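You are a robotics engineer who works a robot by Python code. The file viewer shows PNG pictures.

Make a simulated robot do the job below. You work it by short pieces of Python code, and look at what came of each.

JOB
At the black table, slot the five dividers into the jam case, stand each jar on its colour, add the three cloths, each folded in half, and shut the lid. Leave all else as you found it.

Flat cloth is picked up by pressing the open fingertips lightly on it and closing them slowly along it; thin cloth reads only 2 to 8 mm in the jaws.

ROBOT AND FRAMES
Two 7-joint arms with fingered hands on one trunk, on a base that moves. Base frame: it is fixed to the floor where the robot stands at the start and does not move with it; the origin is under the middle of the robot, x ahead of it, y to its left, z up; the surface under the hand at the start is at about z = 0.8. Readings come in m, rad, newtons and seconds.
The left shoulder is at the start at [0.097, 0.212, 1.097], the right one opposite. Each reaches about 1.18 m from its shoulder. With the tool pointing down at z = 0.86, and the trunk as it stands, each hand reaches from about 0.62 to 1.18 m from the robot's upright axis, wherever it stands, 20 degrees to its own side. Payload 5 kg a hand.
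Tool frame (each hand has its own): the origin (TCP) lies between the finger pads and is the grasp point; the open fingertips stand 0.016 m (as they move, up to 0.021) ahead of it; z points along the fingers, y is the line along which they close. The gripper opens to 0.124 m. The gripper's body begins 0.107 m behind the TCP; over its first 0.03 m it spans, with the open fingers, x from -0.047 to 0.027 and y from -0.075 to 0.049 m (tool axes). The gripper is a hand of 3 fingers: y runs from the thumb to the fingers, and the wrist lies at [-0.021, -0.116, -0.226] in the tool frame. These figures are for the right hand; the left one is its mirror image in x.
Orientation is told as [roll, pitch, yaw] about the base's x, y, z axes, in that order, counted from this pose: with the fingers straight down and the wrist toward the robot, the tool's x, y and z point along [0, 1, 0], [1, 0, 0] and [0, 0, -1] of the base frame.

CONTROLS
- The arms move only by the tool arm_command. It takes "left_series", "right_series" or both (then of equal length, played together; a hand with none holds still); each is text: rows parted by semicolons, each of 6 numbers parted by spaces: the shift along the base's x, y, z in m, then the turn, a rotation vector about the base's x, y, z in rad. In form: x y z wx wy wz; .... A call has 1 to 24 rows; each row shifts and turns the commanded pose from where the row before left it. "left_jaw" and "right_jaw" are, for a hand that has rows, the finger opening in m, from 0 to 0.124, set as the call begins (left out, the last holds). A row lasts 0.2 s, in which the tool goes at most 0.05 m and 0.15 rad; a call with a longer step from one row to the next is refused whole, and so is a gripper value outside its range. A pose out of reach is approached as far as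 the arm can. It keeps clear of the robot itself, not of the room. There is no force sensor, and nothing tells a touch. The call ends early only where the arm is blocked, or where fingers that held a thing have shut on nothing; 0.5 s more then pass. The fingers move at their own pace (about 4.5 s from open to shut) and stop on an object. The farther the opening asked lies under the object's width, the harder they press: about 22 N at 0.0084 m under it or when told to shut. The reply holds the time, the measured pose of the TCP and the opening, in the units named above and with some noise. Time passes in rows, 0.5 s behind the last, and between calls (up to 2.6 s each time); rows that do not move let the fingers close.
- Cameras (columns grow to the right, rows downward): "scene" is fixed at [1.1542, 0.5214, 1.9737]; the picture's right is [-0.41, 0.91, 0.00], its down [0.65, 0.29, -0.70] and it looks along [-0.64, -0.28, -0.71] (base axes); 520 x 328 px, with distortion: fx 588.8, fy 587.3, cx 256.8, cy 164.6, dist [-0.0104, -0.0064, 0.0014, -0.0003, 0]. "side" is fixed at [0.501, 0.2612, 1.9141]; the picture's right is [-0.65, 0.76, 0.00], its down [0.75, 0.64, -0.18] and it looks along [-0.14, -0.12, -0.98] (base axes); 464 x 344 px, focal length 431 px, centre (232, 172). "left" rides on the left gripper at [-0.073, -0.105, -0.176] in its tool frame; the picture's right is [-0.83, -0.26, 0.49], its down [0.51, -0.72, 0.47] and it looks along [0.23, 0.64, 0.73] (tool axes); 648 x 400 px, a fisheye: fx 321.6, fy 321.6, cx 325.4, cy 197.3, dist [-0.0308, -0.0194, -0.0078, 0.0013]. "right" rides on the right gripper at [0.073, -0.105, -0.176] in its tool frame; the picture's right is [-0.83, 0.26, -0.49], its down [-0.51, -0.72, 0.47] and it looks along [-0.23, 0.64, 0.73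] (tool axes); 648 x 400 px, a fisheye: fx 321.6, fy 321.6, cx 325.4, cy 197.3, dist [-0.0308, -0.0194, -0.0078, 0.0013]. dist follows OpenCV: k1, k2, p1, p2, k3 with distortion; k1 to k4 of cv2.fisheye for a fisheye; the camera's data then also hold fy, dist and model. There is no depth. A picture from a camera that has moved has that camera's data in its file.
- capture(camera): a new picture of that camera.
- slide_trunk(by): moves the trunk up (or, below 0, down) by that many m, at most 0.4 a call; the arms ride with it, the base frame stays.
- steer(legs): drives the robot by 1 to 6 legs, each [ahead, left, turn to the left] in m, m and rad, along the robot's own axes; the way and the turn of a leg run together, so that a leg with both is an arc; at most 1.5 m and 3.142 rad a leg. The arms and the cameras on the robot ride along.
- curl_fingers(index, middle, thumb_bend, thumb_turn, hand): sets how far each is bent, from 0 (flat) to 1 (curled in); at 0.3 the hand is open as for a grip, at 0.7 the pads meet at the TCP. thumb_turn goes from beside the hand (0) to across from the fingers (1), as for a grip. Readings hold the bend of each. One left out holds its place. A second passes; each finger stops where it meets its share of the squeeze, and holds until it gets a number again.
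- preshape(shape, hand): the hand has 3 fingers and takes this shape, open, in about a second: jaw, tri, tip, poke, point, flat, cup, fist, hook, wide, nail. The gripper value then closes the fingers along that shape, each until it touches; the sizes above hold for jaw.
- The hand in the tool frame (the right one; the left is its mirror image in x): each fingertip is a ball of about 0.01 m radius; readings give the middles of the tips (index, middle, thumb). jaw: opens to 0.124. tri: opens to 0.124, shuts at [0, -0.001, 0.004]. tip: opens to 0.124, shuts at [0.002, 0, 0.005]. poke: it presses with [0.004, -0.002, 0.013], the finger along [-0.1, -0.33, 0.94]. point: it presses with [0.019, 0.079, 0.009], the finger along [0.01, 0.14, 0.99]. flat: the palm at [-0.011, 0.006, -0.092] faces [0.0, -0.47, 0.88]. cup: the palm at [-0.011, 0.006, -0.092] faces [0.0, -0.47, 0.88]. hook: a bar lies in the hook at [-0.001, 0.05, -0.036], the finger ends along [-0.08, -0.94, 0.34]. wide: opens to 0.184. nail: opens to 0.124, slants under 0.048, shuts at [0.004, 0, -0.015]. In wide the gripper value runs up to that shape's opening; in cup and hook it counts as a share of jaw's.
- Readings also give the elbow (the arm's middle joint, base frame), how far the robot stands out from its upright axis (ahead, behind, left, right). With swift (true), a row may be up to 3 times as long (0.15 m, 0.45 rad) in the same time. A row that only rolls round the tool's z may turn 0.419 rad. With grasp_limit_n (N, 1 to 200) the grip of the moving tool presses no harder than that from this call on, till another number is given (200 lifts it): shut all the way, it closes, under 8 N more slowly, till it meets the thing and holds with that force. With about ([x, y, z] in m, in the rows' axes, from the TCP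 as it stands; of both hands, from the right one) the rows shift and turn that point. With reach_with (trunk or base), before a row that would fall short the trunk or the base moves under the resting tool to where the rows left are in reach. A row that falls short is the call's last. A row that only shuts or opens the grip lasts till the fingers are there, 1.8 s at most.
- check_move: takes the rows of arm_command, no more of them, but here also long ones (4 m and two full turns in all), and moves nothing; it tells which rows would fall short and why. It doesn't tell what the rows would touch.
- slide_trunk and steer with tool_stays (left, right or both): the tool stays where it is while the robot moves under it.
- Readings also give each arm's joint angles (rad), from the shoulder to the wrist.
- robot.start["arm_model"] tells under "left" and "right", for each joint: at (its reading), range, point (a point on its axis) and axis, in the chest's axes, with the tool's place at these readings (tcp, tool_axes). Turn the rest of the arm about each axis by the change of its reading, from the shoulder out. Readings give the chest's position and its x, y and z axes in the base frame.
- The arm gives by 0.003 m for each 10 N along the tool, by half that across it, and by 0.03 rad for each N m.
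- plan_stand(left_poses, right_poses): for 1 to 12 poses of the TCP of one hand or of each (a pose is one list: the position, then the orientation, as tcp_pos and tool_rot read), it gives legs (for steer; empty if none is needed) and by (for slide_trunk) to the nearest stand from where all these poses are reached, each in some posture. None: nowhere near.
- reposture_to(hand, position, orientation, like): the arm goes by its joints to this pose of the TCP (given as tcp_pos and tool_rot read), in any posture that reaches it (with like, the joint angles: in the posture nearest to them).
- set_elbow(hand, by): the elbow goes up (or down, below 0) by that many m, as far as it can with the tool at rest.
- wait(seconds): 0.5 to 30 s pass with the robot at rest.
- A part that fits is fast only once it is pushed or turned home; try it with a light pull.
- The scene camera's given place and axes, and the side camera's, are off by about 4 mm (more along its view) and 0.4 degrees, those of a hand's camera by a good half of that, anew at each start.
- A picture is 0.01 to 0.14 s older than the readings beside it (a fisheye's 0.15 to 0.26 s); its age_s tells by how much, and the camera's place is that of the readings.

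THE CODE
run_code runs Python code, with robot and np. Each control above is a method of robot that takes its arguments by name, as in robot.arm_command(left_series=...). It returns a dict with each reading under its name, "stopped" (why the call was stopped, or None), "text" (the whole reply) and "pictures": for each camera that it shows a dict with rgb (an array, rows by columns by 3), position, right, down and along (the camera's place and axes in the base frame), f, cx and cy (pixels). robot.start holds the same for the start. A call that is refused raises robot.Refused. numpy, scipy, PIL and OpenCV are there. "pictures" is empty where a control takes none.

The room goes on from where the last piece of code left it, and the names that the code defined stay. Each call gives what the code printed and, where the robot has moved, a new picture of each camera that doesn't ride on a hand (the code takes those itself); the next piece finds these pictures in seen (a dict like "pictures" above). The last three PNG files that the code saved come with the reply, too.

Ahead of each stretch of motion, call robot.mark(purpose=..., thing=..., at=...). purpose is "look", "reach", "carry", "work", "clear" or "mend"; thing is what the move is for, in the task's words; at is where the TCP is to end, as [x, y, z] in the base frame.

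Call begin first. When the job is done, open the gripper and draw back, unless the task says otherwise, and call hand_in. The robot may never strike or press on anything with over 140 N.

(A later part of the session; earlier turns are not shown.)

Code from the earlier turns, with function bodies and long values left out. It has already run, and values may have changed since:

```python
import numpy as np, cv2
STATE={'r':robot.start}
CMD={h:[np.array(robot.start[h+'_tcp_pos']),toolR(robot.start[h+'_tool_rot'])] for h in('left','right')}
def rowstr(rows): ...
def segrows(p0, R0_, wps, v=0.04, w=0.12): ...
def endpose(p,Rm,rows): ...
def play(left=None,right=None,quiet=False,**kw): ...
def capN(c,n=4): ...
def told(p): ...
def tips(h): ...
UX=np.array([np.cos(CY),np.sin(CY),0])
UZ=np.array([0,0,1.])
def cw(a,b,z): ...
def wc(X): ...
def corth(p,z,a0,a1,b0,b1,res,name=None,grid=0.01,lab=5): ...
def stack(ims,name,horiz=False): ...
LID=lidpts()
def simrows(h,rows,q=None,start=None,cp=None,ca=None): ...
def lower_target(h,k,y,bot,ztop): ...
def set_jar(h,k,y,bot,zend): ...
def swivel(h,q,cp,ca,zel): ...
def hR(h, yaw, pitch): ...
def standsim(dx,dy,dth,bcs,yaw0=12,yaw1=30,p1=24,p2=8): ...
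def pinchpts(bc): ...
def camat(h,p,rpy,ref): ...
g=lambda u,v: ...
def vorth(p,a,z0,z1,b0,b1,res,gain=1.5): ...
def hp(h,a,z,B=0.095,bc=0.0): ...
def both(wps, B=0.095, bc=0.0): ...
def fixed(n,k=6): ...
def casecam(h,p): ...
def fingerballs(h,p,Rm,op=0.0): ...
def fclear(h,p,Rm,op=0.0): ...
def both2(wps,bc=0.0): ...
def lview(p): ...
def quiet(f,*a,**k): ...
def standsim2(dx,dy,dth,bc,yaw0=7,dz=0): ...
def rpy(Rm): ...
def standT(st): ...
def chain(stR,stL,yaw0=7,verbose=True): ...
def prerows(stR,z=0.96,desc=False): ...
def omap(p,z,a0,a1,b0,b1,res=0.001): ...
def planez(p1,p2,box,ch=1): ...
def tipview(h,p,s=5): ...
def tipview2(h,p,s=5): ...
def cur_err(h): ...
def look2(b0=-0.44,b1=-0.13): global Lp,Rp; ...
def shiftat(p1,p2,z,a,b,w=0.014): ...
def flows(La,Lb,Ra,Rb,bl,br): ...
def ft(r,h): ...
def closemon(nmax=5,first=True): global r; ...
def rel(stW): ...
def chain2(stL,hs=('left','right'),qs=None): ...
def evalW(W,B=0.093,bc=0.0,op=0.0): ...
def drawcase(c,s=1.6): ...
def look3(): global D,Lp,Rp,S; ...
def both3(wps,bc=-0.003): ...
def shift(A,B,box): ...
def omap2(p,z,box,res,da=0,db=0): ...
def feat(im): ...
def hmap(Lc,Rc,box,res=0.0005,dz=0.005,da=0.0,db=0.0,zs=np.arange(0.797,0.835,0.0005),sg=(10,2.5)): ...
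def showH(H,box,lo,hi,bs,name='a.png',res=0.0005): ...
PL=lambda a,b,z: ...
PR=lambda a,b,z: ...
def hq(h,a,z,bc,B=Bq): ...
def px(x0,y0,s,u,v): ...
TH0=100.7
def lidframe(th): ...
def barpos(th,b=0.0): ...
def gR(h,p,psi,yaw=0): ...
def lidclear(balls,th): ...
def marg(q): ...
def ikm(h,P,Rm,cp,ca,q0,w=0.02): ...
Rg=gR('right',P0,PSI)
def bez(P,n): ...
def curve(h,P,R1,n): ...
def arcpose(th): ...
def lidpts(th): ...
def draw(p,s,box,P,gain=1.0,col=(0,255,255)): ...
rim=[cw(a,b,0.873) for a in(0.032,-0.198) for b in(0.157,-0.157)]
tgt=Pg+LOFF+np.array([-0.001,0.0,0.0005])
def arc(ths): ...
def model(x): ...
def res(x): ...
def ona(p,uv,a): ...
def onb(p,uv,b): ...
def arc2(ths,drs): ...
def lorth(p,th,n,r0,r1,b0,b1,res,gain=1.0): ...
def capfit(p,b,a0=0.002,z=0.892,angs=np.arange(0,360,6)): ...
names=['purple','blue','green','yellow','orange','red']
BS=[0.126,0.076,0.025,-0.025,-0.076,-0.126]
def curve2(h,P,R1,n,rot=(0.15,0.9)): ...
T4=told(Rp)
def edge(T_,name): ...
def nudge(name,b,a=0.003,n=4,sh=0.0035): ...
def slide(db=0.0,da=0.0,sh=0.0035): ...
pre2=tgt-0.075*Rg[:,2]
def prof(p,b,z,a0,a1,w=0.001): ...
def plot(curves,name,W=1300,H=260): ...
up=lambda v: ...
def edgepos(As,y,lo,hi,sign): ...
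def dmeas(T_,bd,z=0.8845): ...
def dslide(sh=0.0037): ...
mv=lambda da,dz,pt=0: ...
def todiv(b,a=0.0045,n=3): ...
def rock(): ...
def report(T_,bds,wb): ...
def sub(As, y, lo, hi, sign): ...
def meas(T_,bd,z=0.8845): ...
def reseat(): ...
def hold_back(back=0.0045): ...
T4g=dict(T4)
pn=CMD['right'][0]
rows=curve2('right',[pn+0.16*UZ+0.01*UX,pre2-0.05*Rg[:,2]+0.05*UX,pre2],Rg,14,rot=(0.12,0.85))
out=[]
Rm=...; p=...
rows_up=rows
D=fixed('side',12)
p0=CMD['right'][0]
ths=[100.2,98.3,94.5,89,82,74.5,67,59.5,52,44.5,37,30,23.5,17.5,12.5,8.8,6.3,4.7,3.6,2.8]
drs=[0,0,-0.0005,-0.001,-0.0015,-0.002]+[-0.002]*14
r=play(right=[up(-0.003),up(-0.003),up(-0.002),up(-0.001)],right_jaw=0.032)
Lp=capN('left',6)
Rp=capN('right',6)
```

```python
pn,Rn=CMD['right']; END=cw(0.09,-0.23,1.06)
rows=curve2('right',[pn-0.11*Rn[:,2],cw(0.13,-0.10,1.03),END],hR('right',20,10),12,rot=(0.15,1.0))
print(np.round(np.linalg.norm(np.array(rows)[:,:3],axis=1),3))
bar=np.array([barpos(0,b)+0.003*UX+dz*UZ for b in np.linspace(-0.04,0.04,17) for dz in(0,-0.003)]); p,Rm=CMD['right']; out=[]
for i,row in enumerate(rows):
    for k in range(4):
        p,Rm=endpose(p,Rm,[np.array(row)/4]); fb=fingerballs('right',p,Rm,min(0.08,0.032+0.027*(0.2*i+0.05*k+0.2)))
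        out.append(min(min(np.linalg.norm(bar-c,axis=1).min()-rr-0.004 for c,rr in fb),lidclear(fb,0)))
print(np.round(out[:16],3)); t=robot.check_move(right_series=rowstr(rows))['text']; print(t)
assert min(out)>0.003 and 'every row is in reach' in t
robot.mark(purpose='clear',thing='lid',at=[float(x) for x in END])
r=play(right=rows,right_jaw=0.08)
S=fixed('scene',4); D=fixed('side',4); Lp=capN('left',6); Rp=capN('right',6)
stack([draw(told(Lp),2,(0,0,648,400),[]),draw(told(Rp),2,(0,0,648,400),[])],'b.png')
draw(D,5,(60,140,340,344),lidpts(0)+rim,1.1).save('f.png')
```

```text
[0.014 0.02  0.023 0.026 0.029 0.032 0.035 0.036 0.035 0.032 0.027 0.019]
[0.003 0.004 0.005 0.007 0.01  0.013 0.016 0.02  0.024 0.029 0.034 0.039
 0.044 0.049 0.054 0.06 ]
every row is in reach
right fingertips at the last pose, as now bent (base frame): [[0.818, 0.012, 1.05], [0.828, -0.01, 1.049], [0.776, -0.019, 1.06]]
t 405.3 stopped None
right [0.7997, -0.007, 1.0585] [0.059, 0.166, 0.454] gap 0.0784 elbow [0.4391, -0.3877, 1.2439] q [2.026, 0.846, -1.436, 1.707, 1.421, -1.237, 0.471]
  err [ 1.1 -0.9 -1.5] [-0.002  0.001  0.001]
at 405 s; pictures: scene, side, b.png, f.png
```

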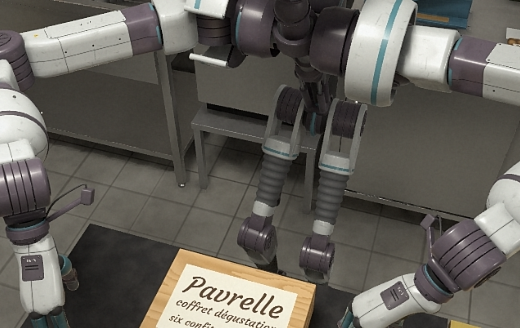

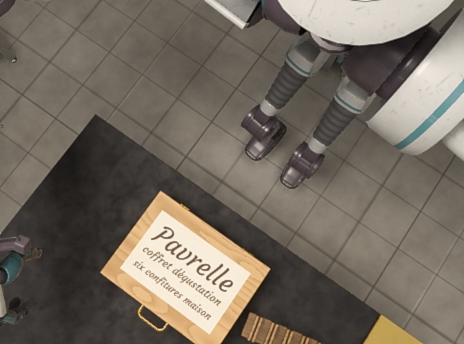

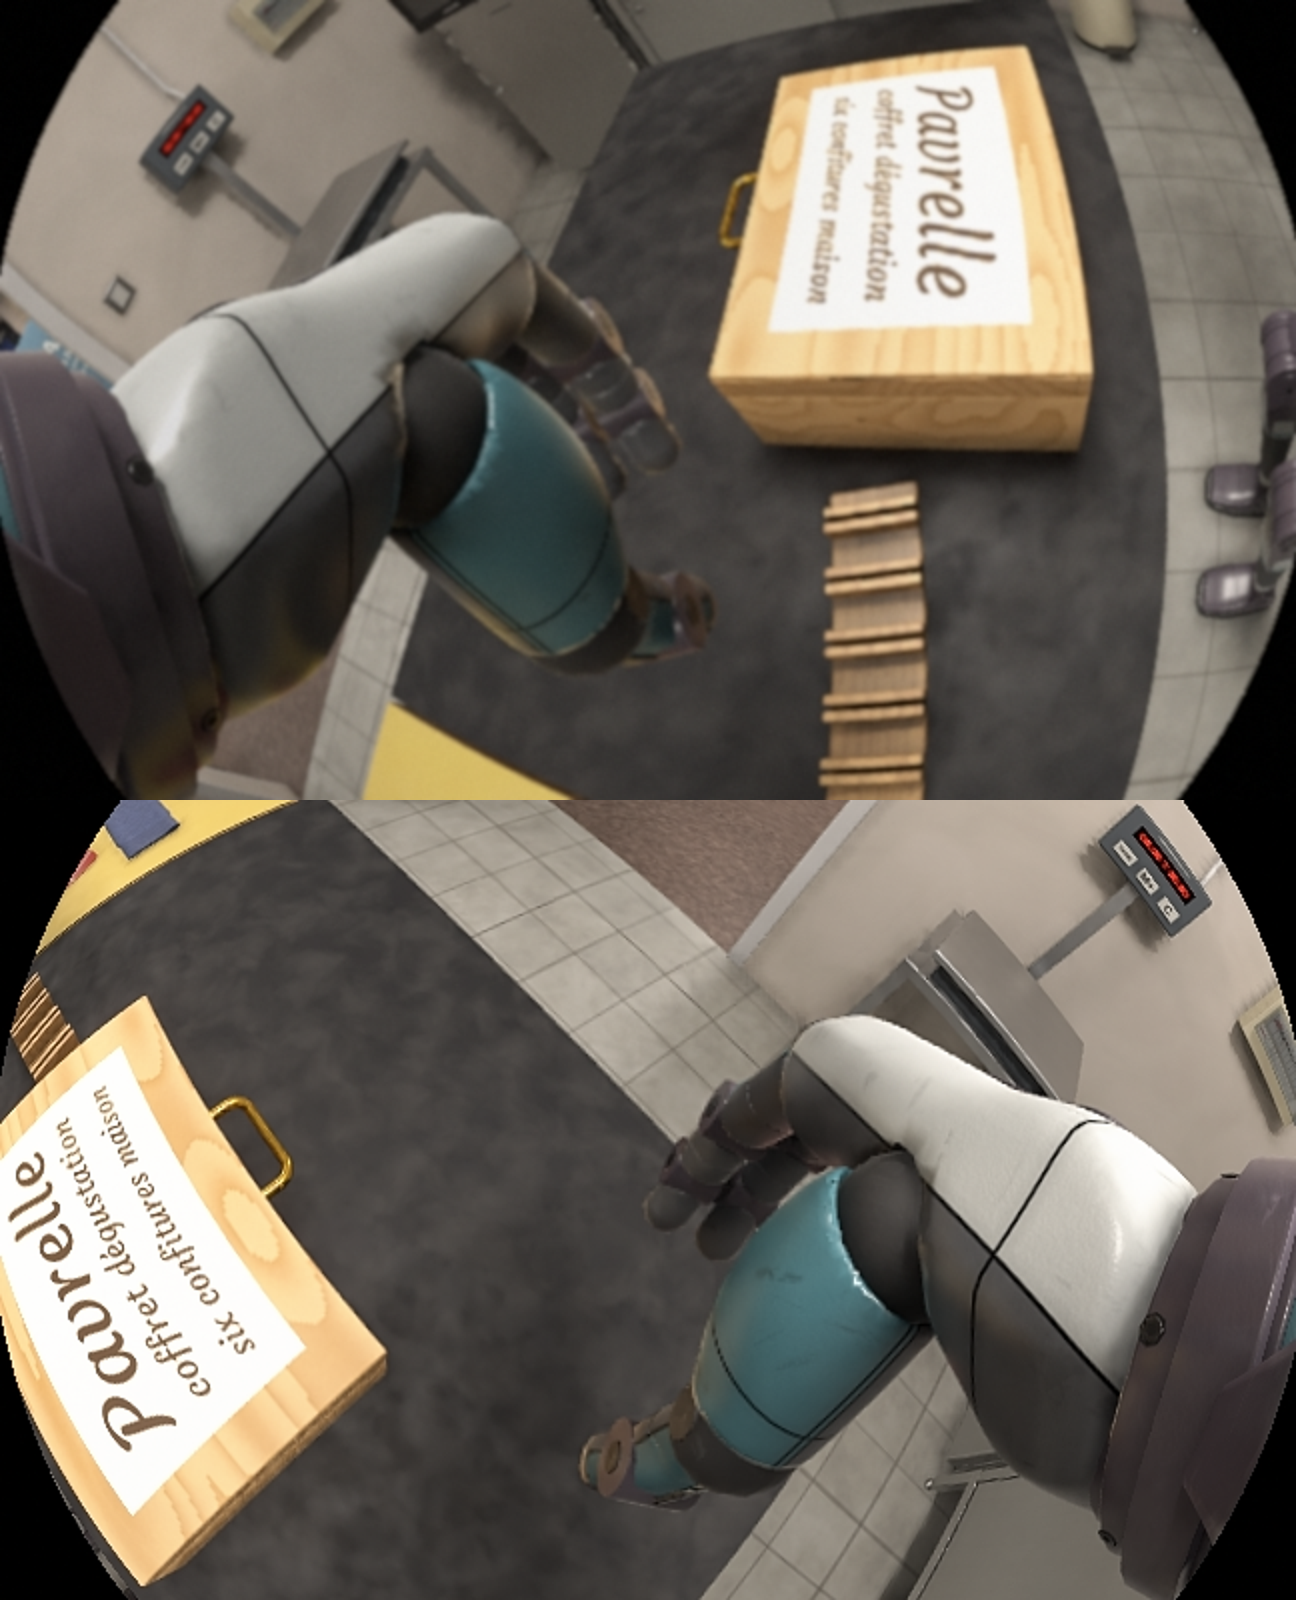

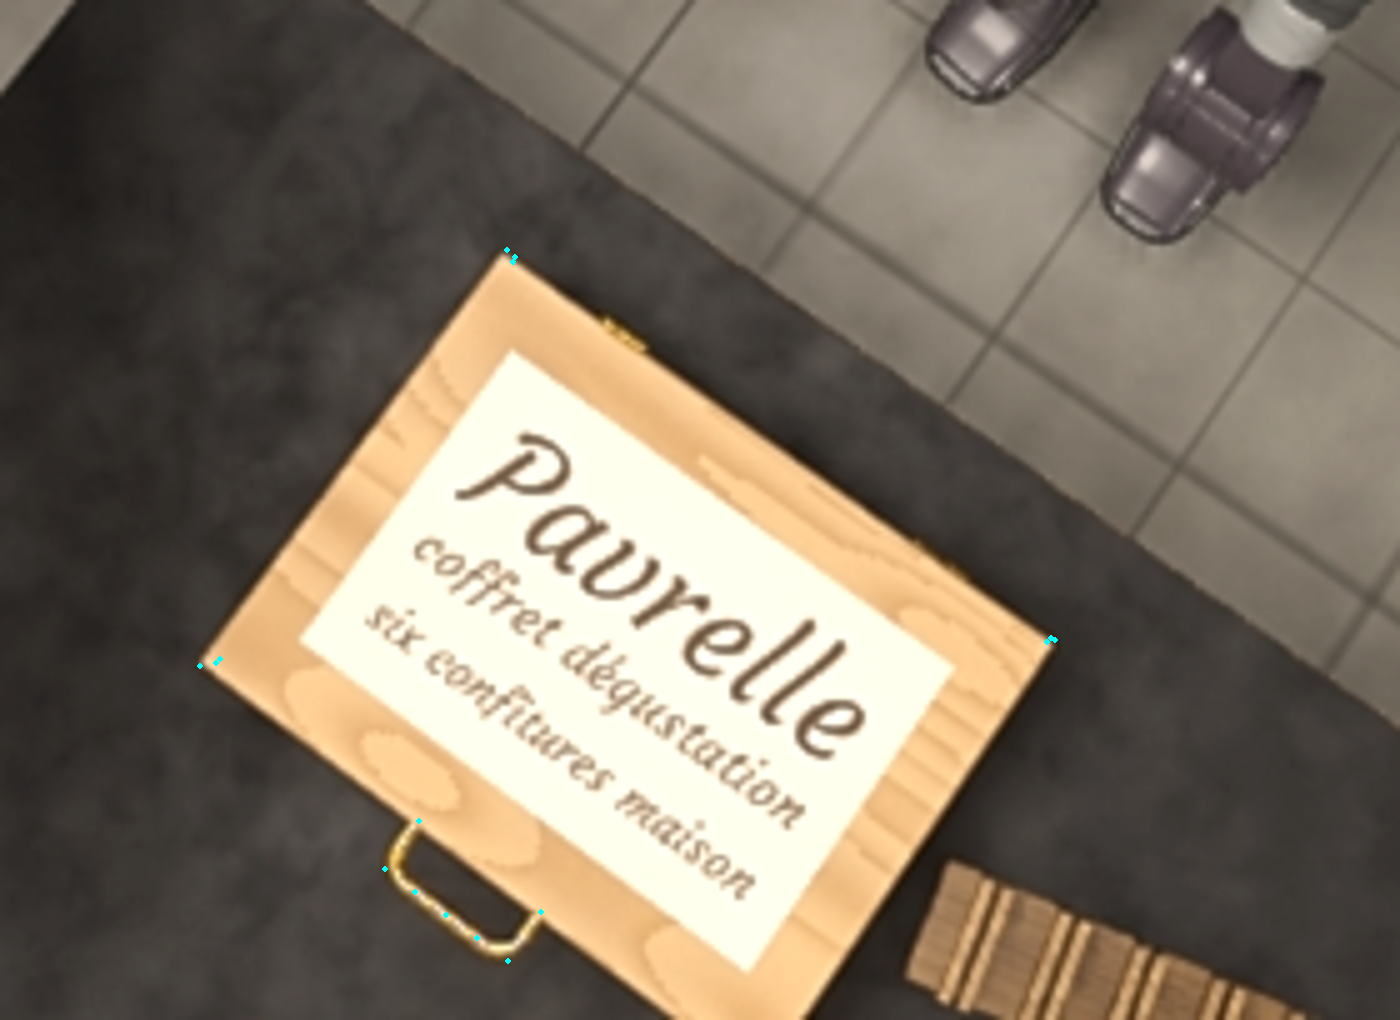

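Request:
hand_in()

```text
Handed in.
```

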